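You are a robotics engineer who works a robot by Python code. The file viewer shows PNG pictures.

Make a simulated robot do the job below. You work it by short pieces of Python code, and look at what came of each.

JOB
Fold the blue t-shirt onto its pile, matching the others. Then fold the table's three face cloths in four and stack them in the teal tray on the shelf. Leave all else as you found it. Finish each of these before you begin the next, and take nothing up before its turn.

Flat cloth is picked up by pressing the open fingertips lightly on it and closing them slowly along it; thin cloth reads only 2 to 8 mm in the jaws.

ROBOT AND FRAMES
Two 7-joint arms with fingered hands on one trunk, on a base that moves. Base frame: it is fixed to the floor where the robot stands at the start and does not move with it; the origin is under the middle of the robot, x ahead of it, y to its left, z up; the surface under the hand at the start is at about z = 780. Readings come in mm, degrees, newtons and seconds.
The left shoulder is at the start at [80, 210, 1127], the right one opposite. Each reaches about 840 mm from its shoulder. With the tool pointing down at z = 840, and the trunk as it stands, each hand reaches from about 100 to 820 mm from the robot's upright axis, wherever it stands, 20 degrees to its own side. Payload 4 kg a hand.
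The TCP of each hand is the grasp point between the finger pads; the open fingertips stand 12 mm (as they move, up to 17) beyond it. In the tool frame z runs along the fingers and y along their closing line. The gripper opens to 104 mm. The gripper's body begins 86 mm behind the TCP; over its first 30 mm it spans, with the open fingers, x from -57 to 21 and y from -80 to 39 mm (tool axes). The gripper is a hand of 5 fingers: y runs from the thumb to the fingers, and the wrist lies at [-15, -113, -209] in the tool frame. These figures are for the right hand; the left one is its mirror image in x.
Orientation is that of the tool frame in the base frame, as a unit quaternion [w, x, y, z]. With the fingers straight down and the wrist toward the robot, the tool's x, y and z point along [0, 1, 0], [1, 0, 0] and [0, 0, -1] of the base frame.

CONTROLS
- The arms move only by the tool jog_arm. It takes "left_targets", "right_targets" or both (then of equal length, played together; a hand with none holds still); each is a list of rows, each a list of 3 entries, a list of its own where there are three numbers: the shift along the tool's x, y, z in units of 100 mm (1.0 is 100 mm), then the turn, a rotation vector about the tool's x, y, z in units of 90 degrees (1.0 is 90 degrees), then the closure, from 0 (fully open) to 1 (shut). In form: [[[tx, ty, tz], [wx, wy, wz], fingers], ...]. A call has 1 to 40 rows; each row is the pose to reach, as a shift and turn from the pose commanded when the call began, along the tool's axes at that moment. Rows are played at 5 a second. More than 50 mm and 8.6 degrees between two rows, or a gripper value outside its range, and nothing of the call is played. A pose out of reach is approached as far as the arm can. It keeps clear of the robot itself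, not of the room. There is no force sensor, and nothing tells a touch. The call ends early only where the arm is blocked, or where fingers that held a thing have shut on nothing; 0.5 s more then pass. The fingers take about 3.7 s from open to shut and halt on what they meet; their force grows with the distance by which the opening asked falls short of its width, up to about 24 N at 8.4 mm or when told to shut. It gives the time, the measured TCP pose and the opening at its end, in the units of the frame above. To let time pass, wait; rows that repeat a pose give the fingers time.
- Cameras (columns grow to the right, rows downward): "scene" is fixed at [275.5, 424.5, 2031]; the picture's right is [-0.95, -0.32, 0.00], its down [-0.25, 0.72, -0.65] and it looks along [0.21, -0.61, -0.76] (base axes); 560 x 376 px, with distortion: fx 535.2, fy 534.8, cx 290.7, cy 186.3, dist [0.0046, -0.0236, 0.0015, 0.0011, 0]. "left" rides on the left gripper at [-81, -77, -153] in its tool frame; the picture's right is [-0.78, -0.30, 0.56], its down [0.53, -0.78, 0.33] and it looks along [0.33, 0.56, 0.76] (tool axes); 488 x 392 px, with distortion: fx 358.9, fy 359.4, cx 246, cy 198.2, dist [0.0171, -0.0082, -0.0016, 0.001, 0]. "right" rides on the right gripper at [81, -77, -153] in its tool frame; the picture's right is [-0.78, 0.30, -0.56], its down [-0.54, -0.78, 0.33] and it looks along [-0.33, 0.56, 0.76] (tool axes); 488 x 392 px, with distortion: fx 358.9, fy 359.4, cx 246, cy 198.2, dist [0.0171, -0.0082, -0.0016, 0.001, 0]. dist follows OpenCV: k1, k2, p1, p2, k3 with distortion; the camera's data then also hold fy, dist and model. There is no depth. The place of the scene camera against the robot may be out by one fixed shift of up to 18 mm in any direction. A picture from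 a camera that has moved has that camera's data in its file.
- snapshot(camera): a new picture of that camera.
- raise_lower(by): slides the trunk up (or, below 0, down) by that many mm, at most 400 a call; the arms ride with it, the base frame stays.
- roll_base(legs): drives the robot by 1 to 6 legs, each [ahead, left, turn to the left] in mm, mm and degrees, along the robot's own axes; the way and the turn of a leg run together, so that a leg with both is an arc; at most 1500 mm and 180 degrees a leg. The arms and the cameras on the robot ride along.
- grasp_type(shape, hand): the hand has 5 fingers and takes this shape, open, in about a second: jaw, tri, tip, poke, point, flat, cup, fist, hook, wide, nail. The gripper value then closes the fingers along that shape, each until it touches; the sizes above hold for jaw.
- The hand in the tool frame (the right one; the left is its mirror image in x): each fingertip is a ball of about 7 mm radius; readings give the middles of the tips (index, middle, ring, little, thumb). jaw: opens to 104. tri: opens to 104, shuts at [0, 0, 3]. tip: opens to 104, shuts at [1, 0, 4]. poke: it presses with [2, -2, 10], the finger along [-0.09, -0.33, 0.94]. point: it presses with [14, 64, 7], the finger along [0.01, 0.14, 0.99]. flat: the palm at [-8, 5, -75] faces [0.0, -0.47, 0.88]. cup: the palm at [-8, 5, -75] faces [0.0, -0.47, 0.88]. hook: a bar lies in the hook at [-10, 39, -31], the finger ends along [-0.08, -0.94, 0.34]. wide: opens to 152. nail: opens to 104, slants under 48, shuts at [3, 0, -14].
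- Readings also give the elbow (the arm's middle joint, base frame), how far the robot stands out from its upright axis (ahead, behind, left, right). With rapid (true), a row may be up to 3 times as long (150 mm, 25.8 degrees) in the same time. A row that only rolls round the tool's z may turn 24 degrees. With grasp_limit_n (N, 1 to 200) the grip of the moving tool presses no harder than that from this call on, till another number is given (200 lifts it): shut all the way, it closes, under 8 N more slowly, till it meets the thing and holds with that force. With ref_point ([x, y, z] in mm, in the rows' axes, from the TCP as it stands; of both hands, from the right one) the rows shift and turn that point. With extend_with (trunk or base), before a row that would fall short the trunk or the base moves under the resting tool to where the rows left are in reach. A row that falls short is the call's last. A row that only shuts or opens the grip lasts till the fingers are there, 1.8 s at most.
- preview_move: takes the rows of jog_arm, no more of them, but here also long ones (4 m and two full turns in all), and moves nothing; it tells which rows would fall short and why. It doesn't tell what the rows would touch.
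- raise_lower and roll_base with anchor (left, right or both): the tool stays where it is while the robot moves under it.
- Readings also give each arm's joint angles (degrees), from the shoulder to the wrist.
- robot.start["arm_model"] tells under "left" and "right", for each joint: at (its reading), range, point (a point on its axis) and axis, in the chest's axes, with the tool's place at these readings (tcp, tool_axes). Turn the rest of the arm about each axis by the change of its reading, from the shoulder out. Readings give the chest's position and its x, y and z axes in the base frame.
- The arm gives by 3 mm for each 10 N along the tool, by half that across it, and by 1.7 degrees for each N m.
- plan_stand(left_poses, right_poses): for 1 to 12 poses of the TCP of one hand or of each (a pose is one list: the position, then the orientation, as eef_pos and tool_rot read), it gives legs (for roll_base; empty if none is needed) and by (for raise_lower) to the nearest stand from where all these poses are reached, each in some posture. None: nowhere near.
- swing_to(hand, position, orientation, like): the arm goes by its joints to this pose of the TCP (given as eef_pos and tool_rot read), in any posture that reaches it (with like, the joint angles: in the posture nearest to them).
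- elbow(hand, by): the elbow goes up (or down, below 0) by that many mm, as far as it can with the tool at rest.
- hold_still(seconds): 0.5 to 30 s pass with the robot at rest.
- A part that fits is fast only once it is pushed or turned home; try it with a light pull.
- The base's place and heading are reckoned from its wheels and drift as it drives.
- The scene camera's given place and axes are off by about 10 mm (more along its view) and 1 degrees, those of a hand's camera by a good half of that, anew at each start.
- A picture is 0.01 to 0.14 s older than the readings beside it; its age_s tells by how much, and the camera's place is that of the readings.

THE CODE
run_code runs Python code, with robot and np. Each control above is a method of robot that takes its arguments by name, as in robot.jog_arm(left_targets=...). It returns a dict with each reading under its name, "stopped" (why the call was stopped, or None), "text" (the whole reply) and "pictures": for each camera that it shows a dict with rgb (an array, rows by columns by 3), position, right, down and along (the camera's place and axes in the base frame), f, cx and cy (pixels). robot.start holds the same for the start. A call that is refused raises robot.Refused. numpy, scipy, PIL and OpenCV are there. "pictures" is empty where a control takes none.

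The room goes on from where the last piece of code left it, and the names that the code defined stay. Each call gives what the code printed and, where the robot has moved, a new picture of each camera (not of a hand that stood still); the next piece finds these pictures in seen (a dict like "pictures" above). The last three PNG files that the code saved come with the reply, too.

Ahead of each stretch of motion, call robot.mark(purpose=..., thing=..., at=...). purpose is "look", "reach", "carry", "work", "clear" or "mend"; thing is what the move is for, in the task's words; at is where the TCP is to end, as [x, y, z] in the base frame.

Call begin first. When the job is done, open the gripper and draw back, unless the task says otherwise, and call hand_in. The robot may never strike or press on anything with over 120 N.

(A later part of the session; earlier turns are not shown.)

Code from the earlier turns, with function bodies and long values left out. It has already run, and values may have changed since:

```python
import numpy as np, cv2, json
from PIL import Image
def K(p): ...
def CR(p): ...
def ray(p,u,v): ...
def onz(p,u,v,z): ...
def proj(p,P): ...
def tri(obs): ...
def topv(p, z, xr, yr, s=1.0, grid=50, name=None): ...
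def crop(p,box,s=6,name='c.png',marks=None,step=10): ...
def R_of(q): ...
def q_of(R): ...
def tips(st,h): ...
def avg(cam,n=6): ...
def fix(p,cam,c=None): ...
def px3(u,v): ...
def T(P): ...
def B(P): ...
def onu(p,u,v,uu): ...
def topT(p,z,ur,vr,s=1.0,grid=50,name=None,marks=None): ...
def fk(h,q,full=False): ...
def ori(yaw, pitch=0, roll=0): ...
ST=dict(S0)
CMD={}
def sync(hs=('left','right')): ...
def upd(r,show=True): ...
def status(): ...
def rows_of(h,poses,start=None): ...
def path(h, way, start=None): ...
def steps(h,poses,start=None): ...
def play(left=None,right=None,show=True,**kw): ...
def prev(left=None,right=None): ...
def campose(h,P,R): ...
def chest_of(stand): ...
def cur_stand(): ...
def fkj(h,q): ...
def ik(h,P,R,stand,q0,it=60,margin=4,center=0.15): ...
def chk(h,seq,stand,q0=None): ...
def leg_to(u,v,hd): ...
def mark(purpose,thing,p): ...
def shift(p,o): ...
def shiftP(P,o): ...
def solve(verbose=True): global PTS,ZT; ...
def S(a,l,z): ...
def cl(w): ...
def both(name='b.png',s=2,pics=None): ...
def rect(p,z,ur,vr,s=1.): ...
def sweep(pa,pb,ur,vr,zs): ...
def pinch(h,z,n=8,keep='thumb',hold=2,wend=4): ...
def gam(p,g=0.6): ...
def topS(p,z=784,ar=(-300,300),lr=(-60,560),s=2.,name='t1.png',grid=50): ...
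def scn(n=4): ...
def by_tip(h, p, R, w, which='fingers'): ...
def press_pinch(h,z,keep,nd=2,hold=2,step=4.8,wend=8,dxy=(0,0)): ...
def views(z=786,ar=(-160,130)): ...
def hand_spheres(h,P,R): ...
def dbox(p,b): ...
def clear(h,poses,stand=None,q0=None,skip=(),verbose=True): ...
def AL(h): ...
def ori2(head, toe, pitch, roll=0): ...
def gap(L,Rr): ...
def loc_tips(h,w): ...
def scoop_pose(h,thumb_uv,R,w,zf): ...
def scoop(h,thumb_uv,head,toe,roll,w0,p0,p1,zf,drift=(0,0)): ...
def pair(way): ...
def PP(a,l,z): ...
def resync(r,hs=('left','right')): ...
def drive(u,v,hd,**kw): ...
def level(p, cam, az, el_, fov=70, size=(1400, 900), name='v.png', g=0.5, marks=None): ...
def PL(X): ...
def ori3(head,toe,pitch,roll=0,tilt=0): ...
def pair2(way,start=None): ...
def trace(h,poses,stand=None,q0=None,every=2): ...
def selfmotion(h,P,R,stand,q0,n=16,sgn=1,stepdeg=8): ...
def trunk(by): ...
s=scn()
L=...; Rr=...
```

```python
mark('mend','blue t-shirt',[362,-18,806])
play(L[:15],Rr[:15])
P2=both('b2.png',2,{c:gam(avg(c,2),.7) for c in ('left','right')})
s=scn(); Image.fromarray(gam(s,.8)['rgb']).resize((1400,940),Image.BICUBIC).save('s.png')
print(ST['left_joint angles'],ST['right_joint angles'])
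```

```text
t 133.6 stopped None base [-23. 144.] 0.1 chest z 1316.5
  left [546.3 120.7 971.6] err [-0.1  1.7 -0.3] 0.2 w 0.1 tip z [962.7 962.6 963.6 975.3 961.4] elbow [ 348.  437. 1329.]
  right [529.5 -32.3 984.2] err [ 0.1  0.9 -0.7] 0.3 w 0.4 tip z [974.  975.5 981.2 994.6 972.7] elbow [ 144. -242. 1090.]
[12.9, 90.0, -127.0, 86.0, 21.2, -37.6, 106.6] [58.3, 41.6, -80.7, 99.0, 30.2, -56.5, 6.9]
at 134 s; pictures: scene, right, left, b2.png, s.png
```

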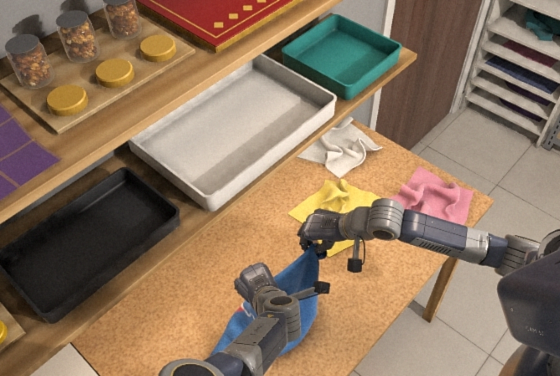

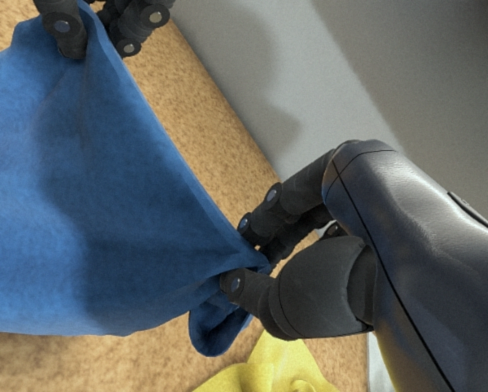

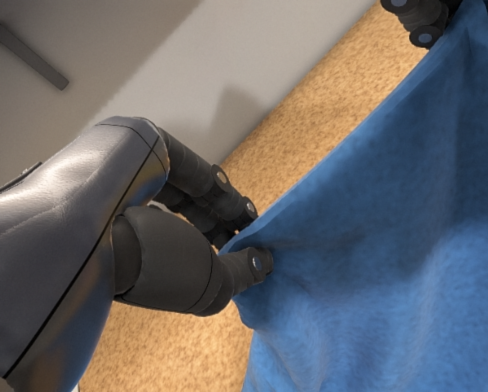

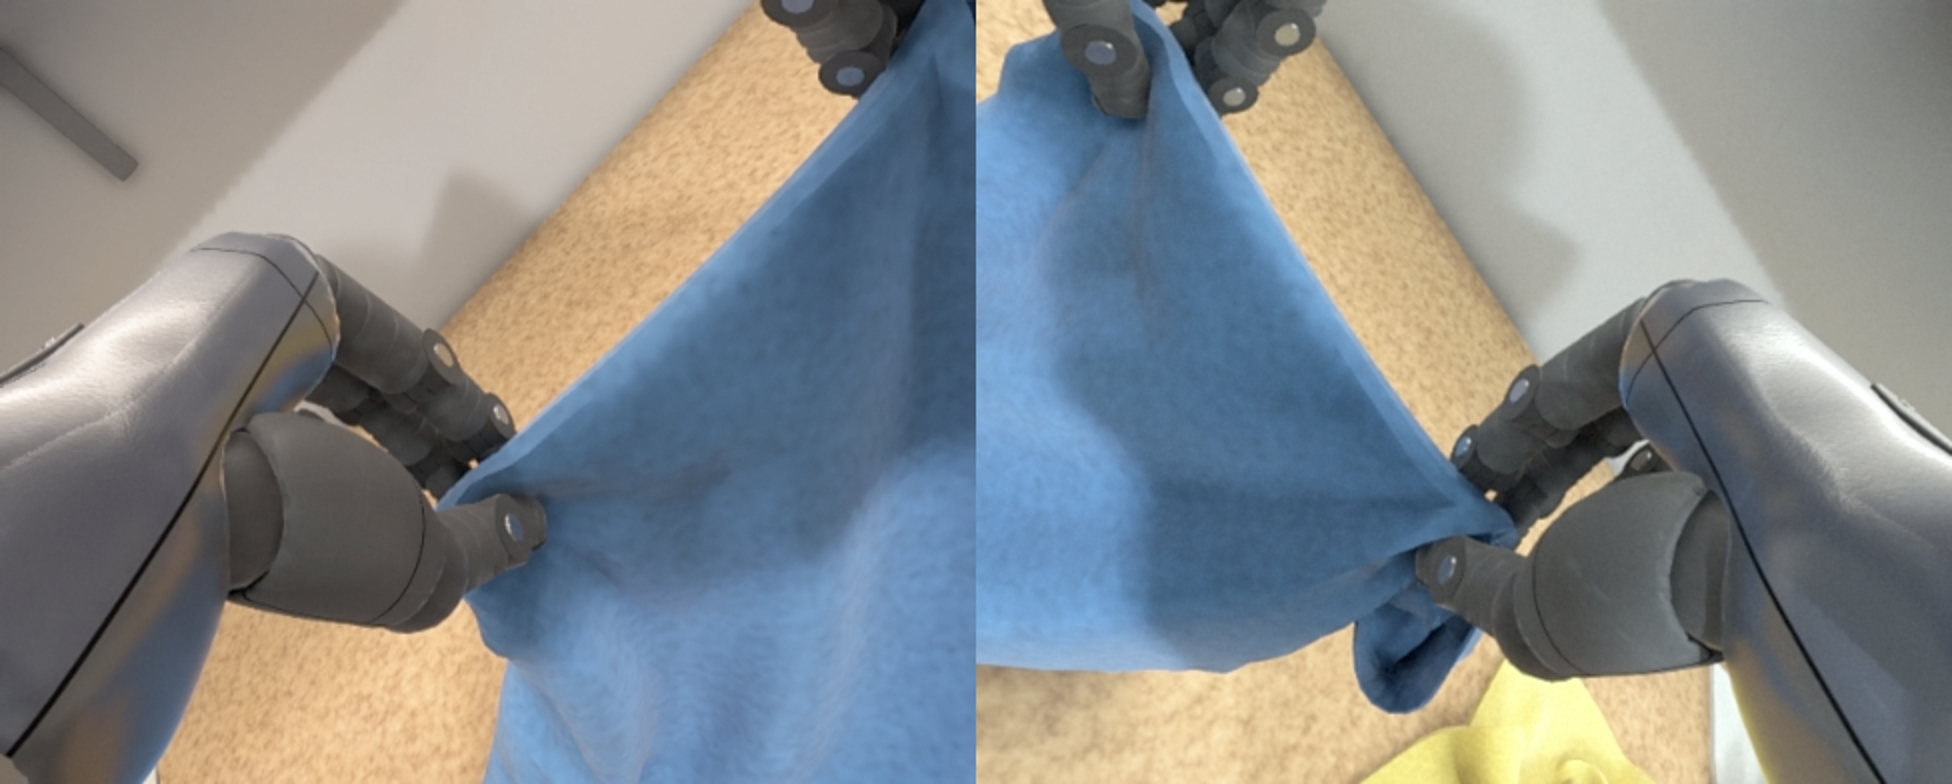

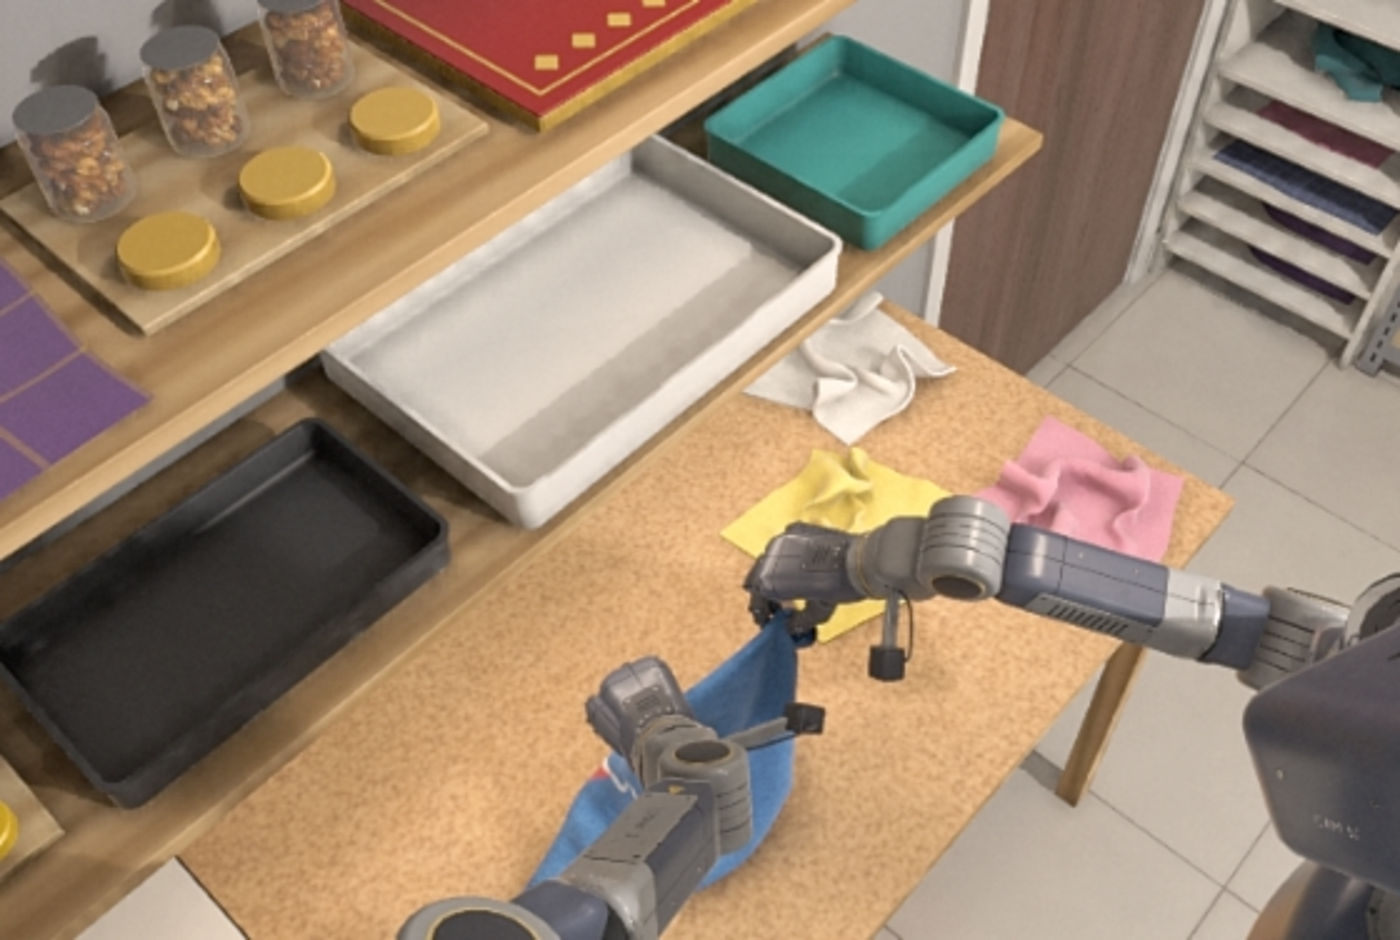

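```python
play(L[15:],Rr[15:])
P2=both('b2.png',2,{c:gam(avg(c,2),.7) for c in ('left','right')})
s=scn(); Image.fromarray(gam(s,.8)['rgb']).resize((1400,940),Image.BICUBIC).save('s.png')
topT(gam(s,.8),786,(300,760),(-250,470),2,name='t.png')
print(ST['left_joint angles'],ST['right_joint angles'])
```

```text
t 137.1 stopped None base [-23. 144.] 0.1 chest z 1317.3
  left [367.9  60.6 806.7] err [-0.6  2.   0.7] 0.3 w 0.1 tip z [797.9 799.6 802.2 815.6 795.6] elbow [ 313.  335. 1157.]
  right [356.4 -92.4 804.5] err [ 0.9  2.3 -1.5] 0.2 w 0.4 tip z [796.1 796.6 800.7 813.7 792.3] elbow [  29.   73. 1051.]
[-7.8, 55.1, -131.0, 78.1, -4.9, -72.2, 122.6] [81.7, -24.3, -26.5, 92.3, 48.2, -66.3, -103.4]
at 137 s; pictures: scene, right, left, b2.png, s.png, t.png
```

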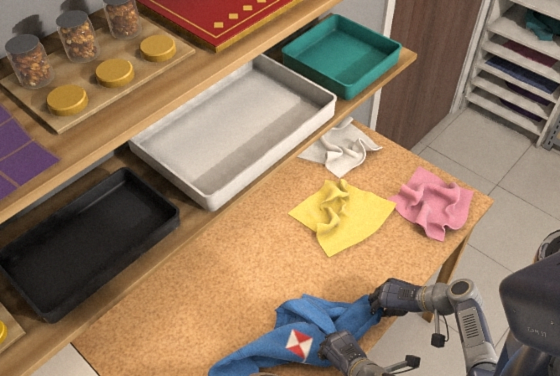

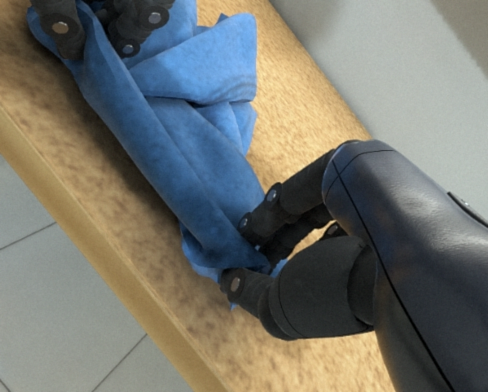

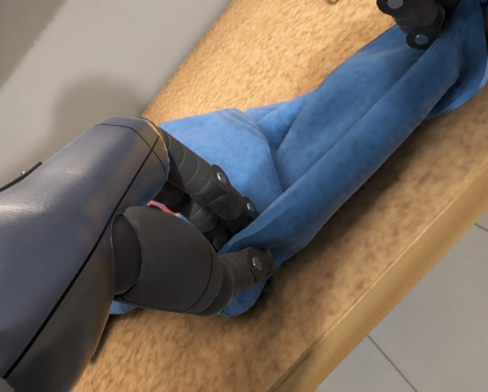

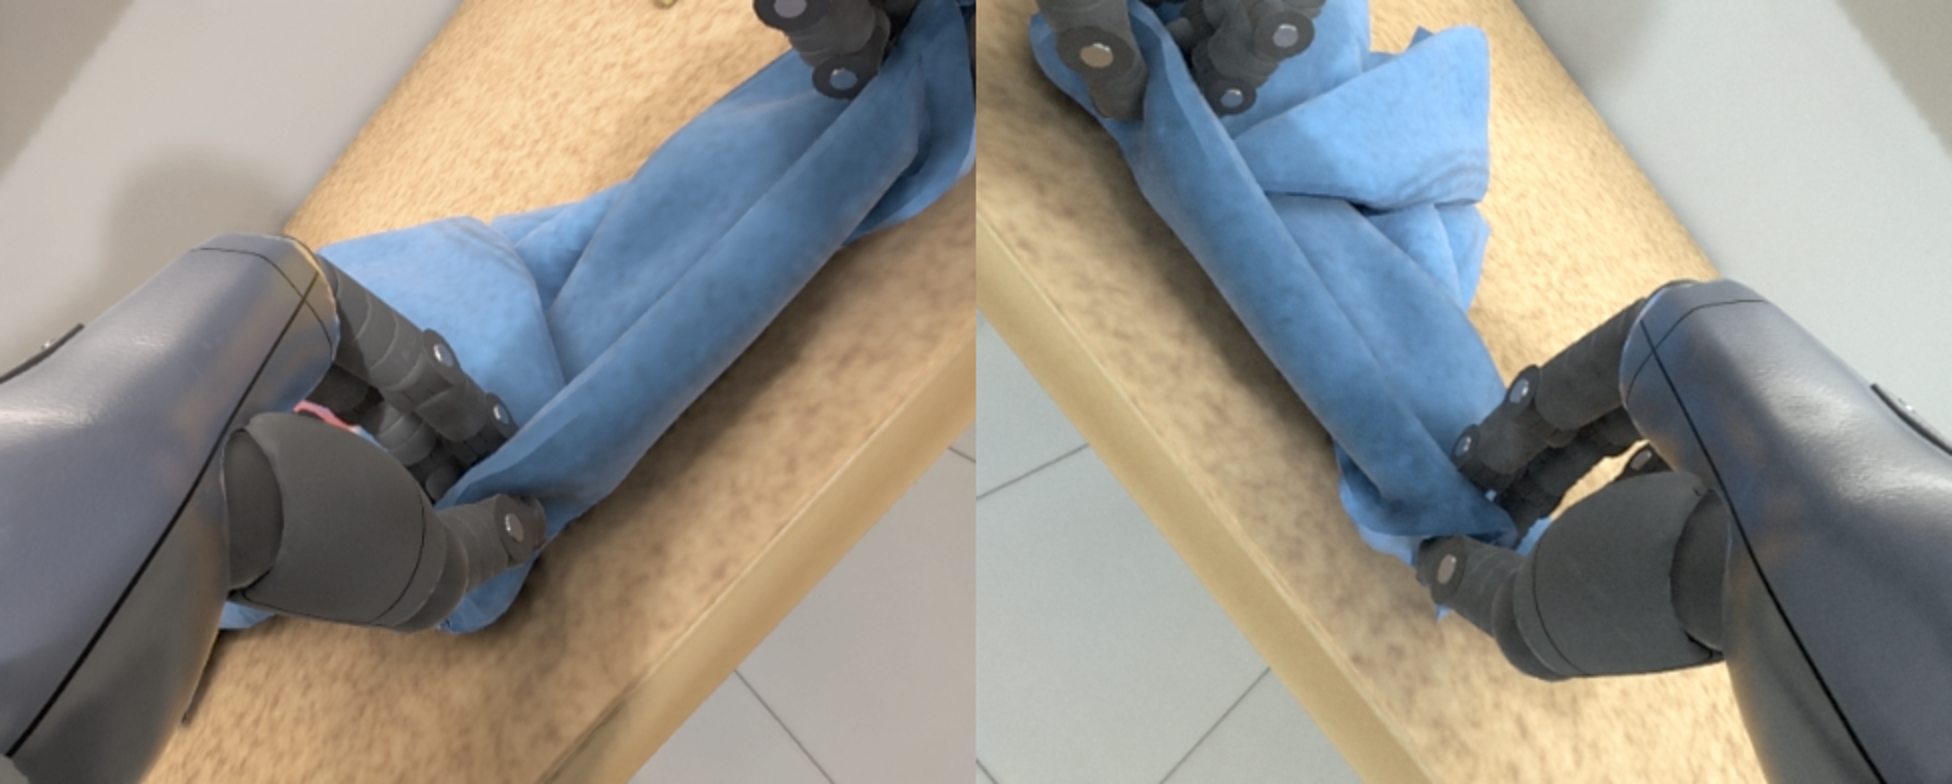

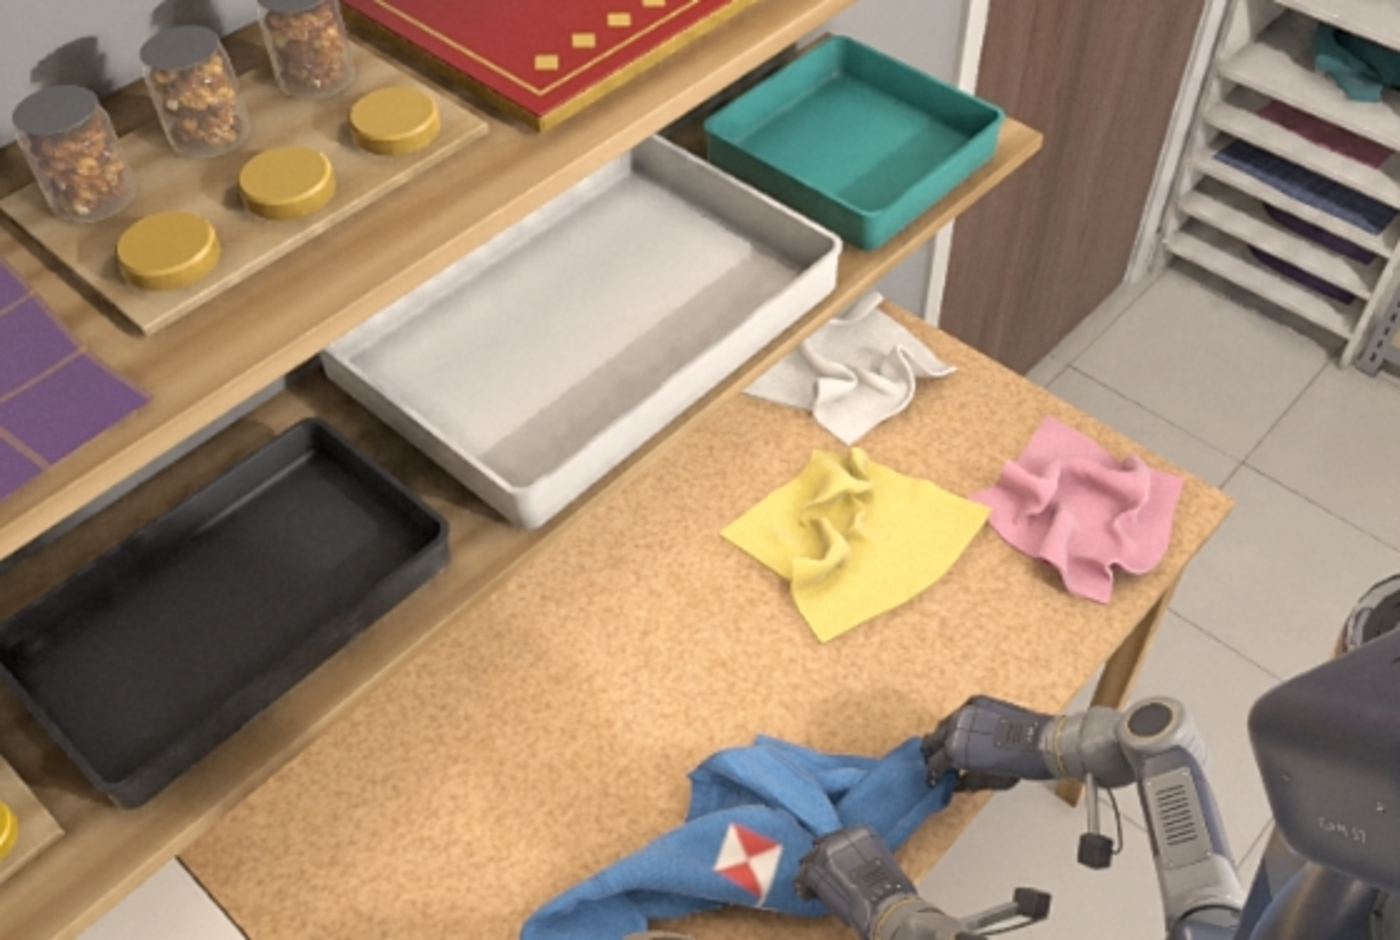

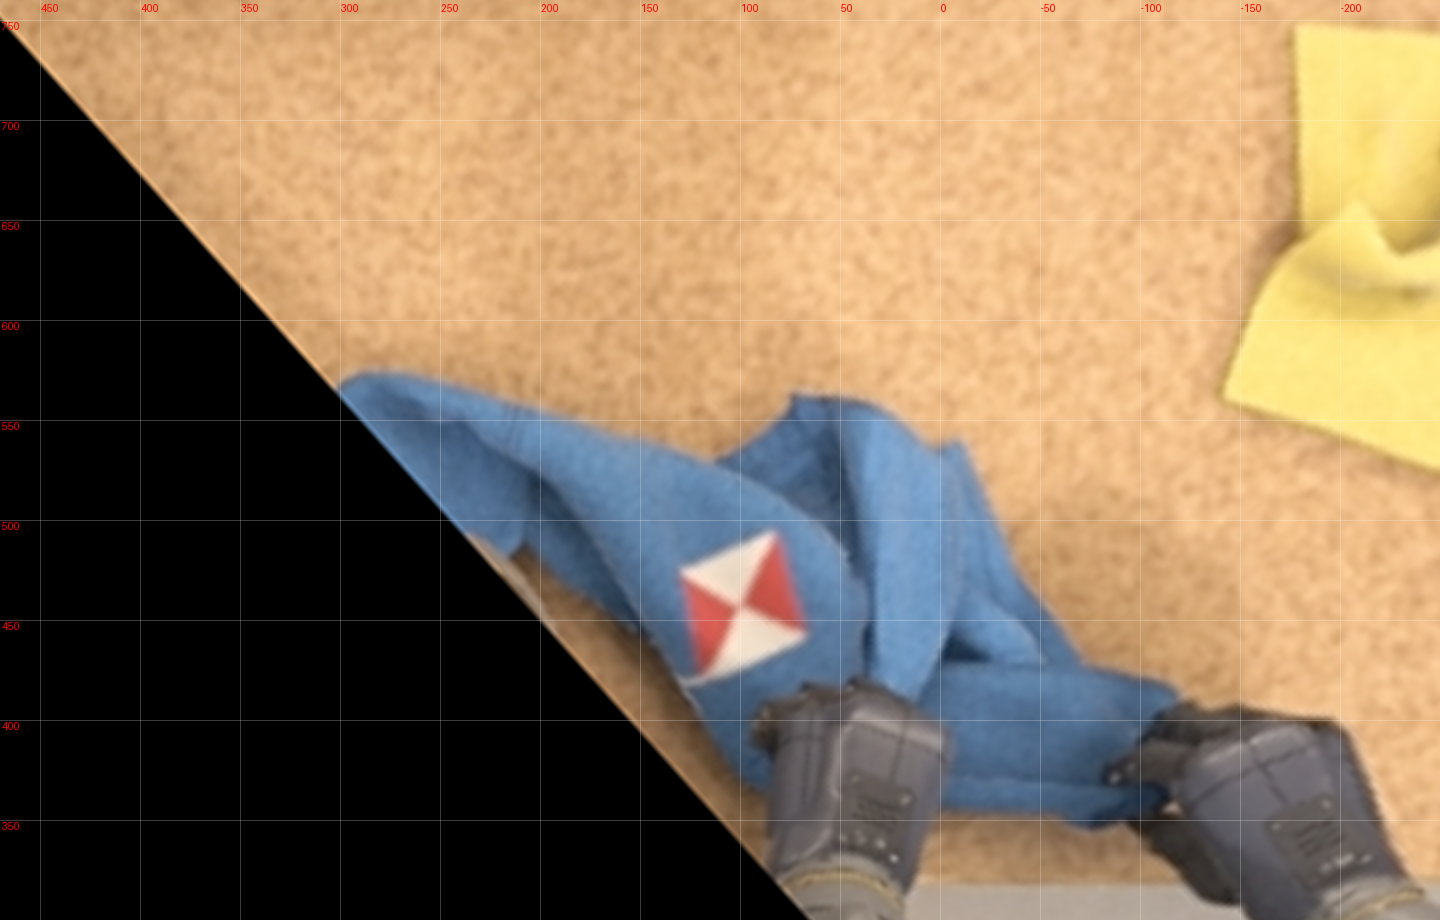

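```python
pl=T(CMD['left'][0]); pr=T(CMD['right'][0])
L=path('left',[(4,pl+[-2,0,0],CMD['left'][1],cl(30)),(3,pl+[-12,10,50],CMD['left'][1],cl(45)),(9,[440,300,960],ori(-35,-8,0),cl(60))])
Rr=path('right',[(4,pr+[-2,0,0],CMD['right'][1],cl(30)),(3,pr+[-12,-10,50],CMD['right'][1],cl(45)),(9,[450,-110,940],ori(35,-8,0),cl(60))])
clear('left',L); clear('right',Rr); print(gap(L,Rr),steps('left',L),steps('right',Rr)); rr=prev(L,Rr)
for h,p in (('left',L[-1]),('right',Rr[-1])):
    q=campose(h,p[0],p[1]) if 'campose' in globals() else None
```

```text
left ik err 0.3 {'table': (40, 0, 7)} q [ 57.  57. -94. 101.  52. -65.  10.]
right ik err 0.0 {'table': (43, 0, 7)} q [ 38.  21. -25.  94.  30. -91. -41.]
(19, 0, 10, 10) (np.float64(41.9), np.float64(3.3)) (np.float64(22.3), np.float64(3.1))
every row is in reach
left fingertips at the last pose, as now bent (base frame): [[522.0, 98.0, 954.0], [534.0, 110.0, 955.0], [546.0, 124.0, 960.0], [560.0, 128.0, 972.0], [517.0, 114.0, 959.0]]
right fingertips at the last pose, as now bent (base frame): [[384.0, -264.0, 932.0], [385.0, -282.0, 933.0], [382.0, -300.0, 938.0], [389.0, -312.0, 950.0], [367.0, -271.0, 937.0]]
at 137 s; pictures: scene
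```

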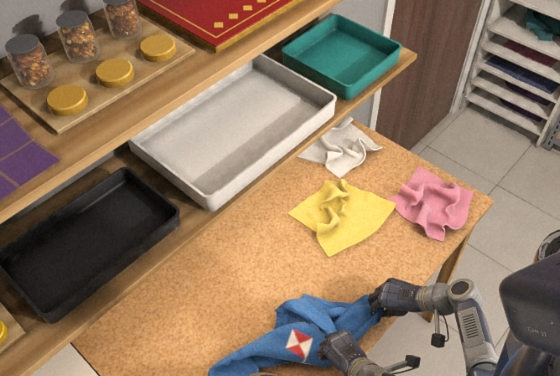

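```python
pts=np.array([[350,-110,790],[410,-115,790],[540,0,790],[560,60,790],[360,90,790],[455,100,800],[570,290,790],[480,230,790],[500,330,790]])
def vis(h,p,R,pts): 
    q=campose(h,B(p),R); return proj(q,B(pts)).round(0).astype(int).tolist(), T(q['position']).round()
for p,y,pi in (([440,300,960],-35,-8),([450,300,930],-10,-15),([480,290,930],0,-20),([470,300,940],-10,-25)):
    print('L',p,y,pi,vis('left',p,ori(y,pi,0),pts))
for p,y,pi in (([450,-110,940],35,-8),([450,-120,920],10,-20),([470,-100,930],10,-25),([470,-80,930],0,-25)):
    print('R',p,y,pi,vis('right',p,ori(y,pi,0),pts))
```

```text
L [440, 300, 960] -35 -8 ([[-1000, -1000], [-1000, -1000], [380, -32], [339, 20], [551, 76], [420, 63], [244, 208], [337, 187], [278, 269]], array([ 344.,  268., 1127.]))
L [450, 300, 930] -10 -15 ([[-1000, -1000], [-1000, -1000], [550, -105], [459, -47], [676, 149], [529, 64], [253, 150], [362, 172], [266, 230]], array([ 397.,  227., 1103.]))
L [480, 290, 930] 0 -20 ([[-1000, -1000], [-1000, -1000], [-1000, -1000], [527, -18], [-1000, -1000], [576, 129], [267, 156], [377, 203], [269, 242]], array([ 456.,  209., 1105.]))
L [470, 300, 940] -10 -25 ([[-1000, -1000], [-1000, -1000], [-1000, -1000], [460, -67], [656, 144], [529, 59], [249, 142], [362, 164], [268, 223]], array([ 448.,  222., 1117.]))
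R [450, -110, 940] 35 -8 ([[34, 347], [117, 309], [190, 138], [182, 80], [-71, 90], [60, 52], [95, -127], [25, -79], [-1000, -1000]], array([ 359.,  -72., 1107.]))
R [450, -120, 920] 10 -20 ([[85, 345], [144, 284], [146, 75], [106, 2], [-169, 146], [-56, 33], [-1000, -1000], [-1000, -1000], [-1000, -1000]], array([ 419.,  -41., 1094.]))
R [470, -100, 930] 10 -25 ([[95, 357], [151, 301], [155, 98], [117, 26], [-138, 178], [-39, 67], [-1000, -1000], [-1000, -1000], [-1000, -1000]], array([ 454.,  -19., 1105.]))
R [470, -80, 930] 0 -25 ([[139, 376], [182, 315], [151, 118], [100, 52], [-113, 251], [-42, 126], [-1000, -1000], [-1000, -1000], [-1000, -1000]], array([ 468.,    3., 1105.]))
at 137 s; pictures: none, as the robot has not moved
```

```python
L=path('left',[(4,pl+[-2,0,0],CMD['left'][1],cl(30)),(3,pl+[-12,10,50],CMD['left'][1],cl(45)),(8,[440,200,960],ori(-35,-12,0),cl(60))])
Rr=path('right',[(4,pr+[-2,0,0],CMD['right'][1],cl(30)),(3,pr+[-12,-10,50],CMD['right'][1],cl(45)),(8,[470,-85,950],ori(42,-10,0),cl(60))])
print(vis('left',[440,200,960],ori(-35,-12,0),pts),vis('right',[470,-85,950],ori(42,-10,0),pts))
clear('left',L); clear('right',Rr); print(gap(L,Rr))
mark('clear','blue t-shirt',[440,200,960])
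play(L,Rr)
Pp={c:gam(avg(c,4),.7) for c in ('left','right')}
topT(fix(Pp['left'],'left'),790,(310,640),(-100,400),3,name='t1.png'); topT(fix(Pp['right'],'right'),790,(310,640),(-170,330),3,name='t2.png')
s=scn(); topT(gam(s,.8),790,(310,640),(-170,400),2.5,name='t.png')
```

```text
([[-1000, -1000], [527, -66], [330, 42], [290, 92], [484, 181], [364, 153], [201, 278], [288, 268], [234, 345]], array([ 354.,  161., 1130.])) ([[12, 368], [99, 337], [196, 169], [195, 111], [-52, 106], [79, 78], [137, -93], [63, -50], [55, -144]], array([ 380.,  -55., 1119.]))
left ik err 0.3 {'table': (40, 0, 7)} q [ 34.  49. -81.  95.  41. -77.  20.]
right ik err 0.0 {'table': (43, 0, 7)} q [ 37.  28. -33.  89.  34. -92. -39.]
(19, 0, 10, 10)
t 142.6 stopped None base [-23. 144.] 0.1 chest z 1316.1
  left [439.8 201.4 959.2] err [-0.2  1.4 -0.8] 0.3 w 59.5 tip z [940.3 940.5 944.3 955.8 957.3] elbow [ 326.  483. 1372.]
  right [471.1 -84.1 948.8] err [ 1.1  0.9 -1.2] 0.3 w 58.3 tip z [931.9 931.4 936.1 947.3 945.2] elbow [ 148. -194. 1060.]
at 143 s; pictures: scene, right, left, t1.png, t2.png, t.png
```

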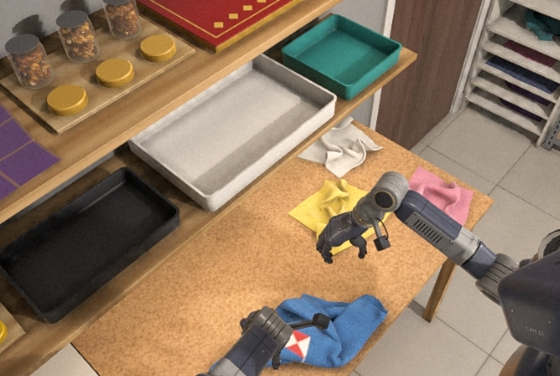

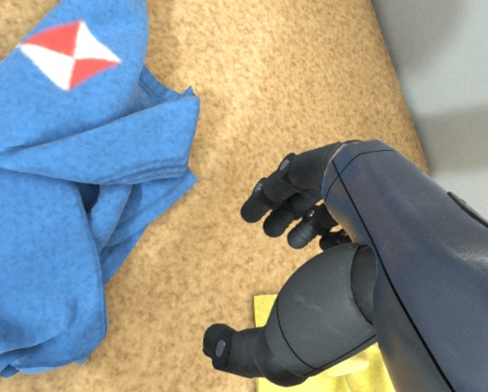

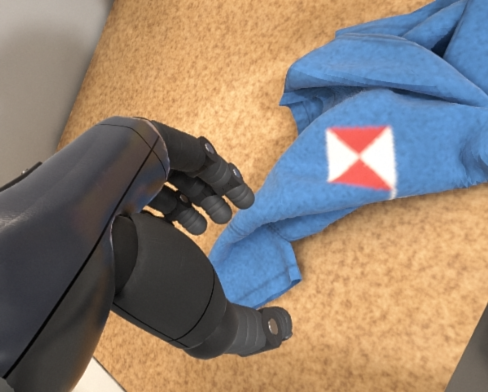

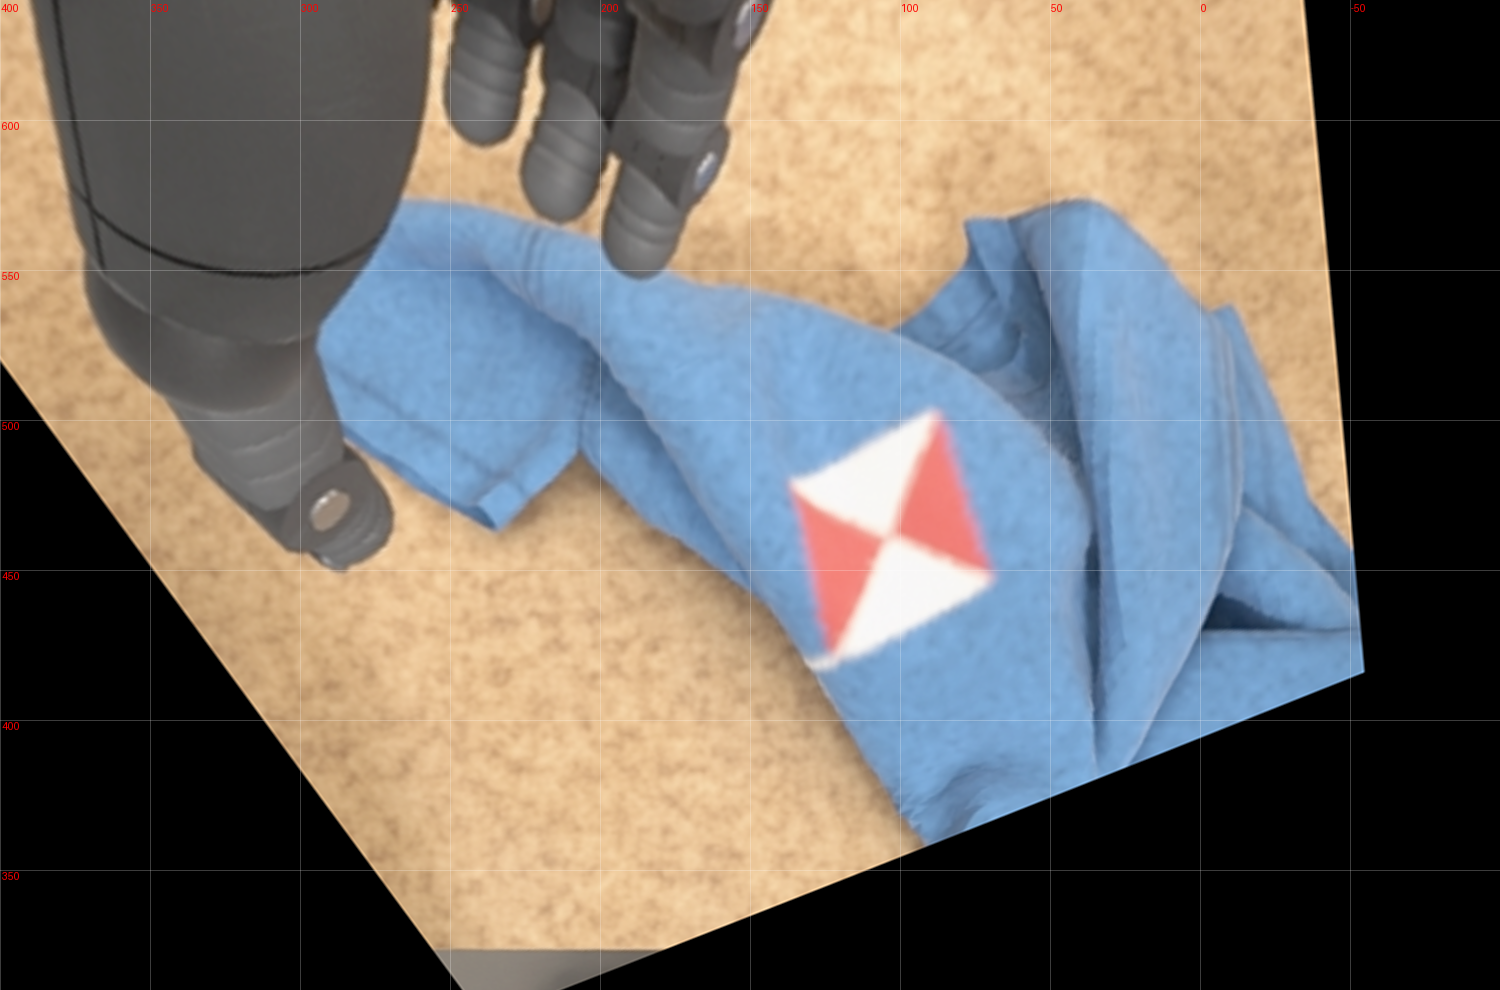

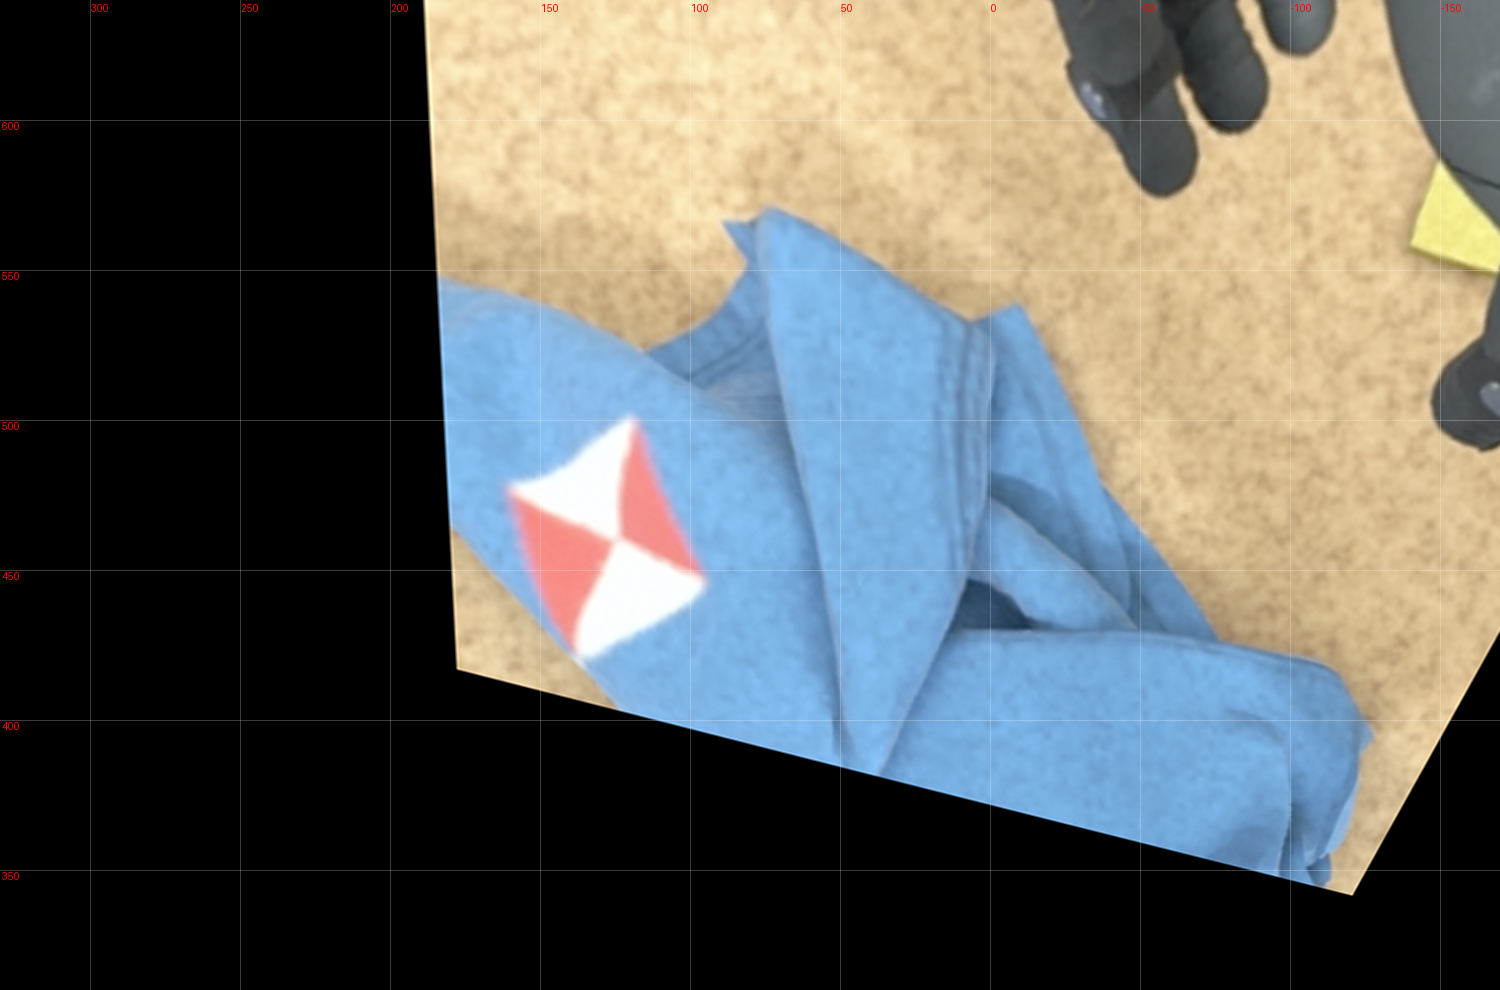

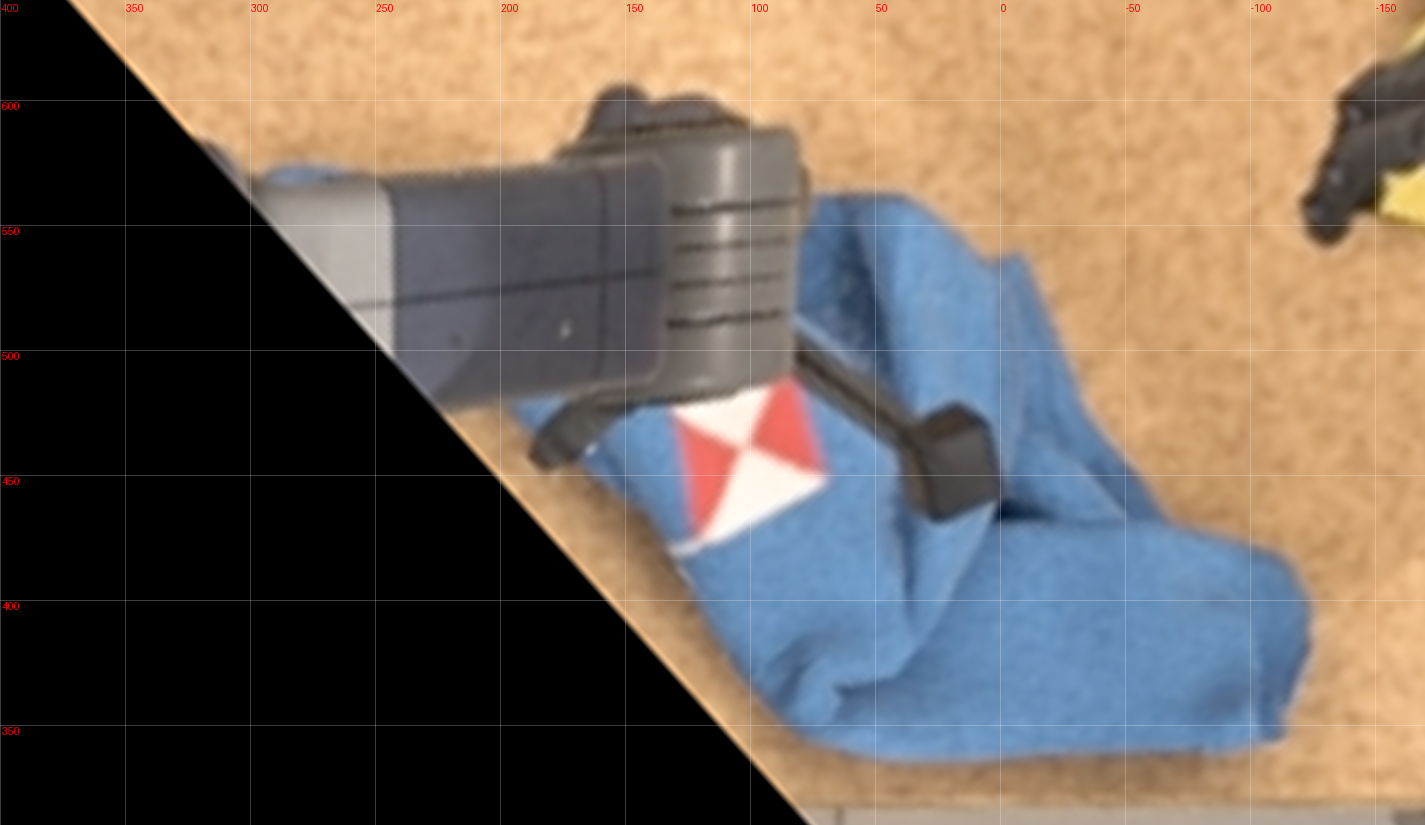

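```python
s0=fix(robot.start['pictures']['scene'],'scene')
topT(gam(s0,.8),784,(300,930),(-250,470),1.6,name='t0.png')
pl_f=fix(Pp['left'],'left'); pr_f=fix(Pp['right'],'right')
crop(gam(Pp['left'],1.0),(190,0,488,330),4,'c1.png',step=20); crop(gam(Pp['right'],1.0),(0,0,230,392),4,'c2.png',step=20)
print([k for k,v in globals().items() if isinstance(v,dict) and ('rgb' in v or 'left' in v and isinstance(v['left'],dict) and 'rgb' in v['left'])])
```

```text
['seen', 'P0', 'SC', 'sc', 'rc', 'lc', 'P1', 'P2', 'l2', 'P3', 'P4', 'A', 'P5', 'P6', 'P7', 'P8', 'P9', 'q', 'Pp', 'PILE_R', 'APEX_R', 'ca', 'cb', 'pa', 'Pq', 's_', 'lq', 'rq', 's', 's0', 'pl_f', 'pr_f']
at 143 s; pictures: t0.png, c1.png, c2.png
```

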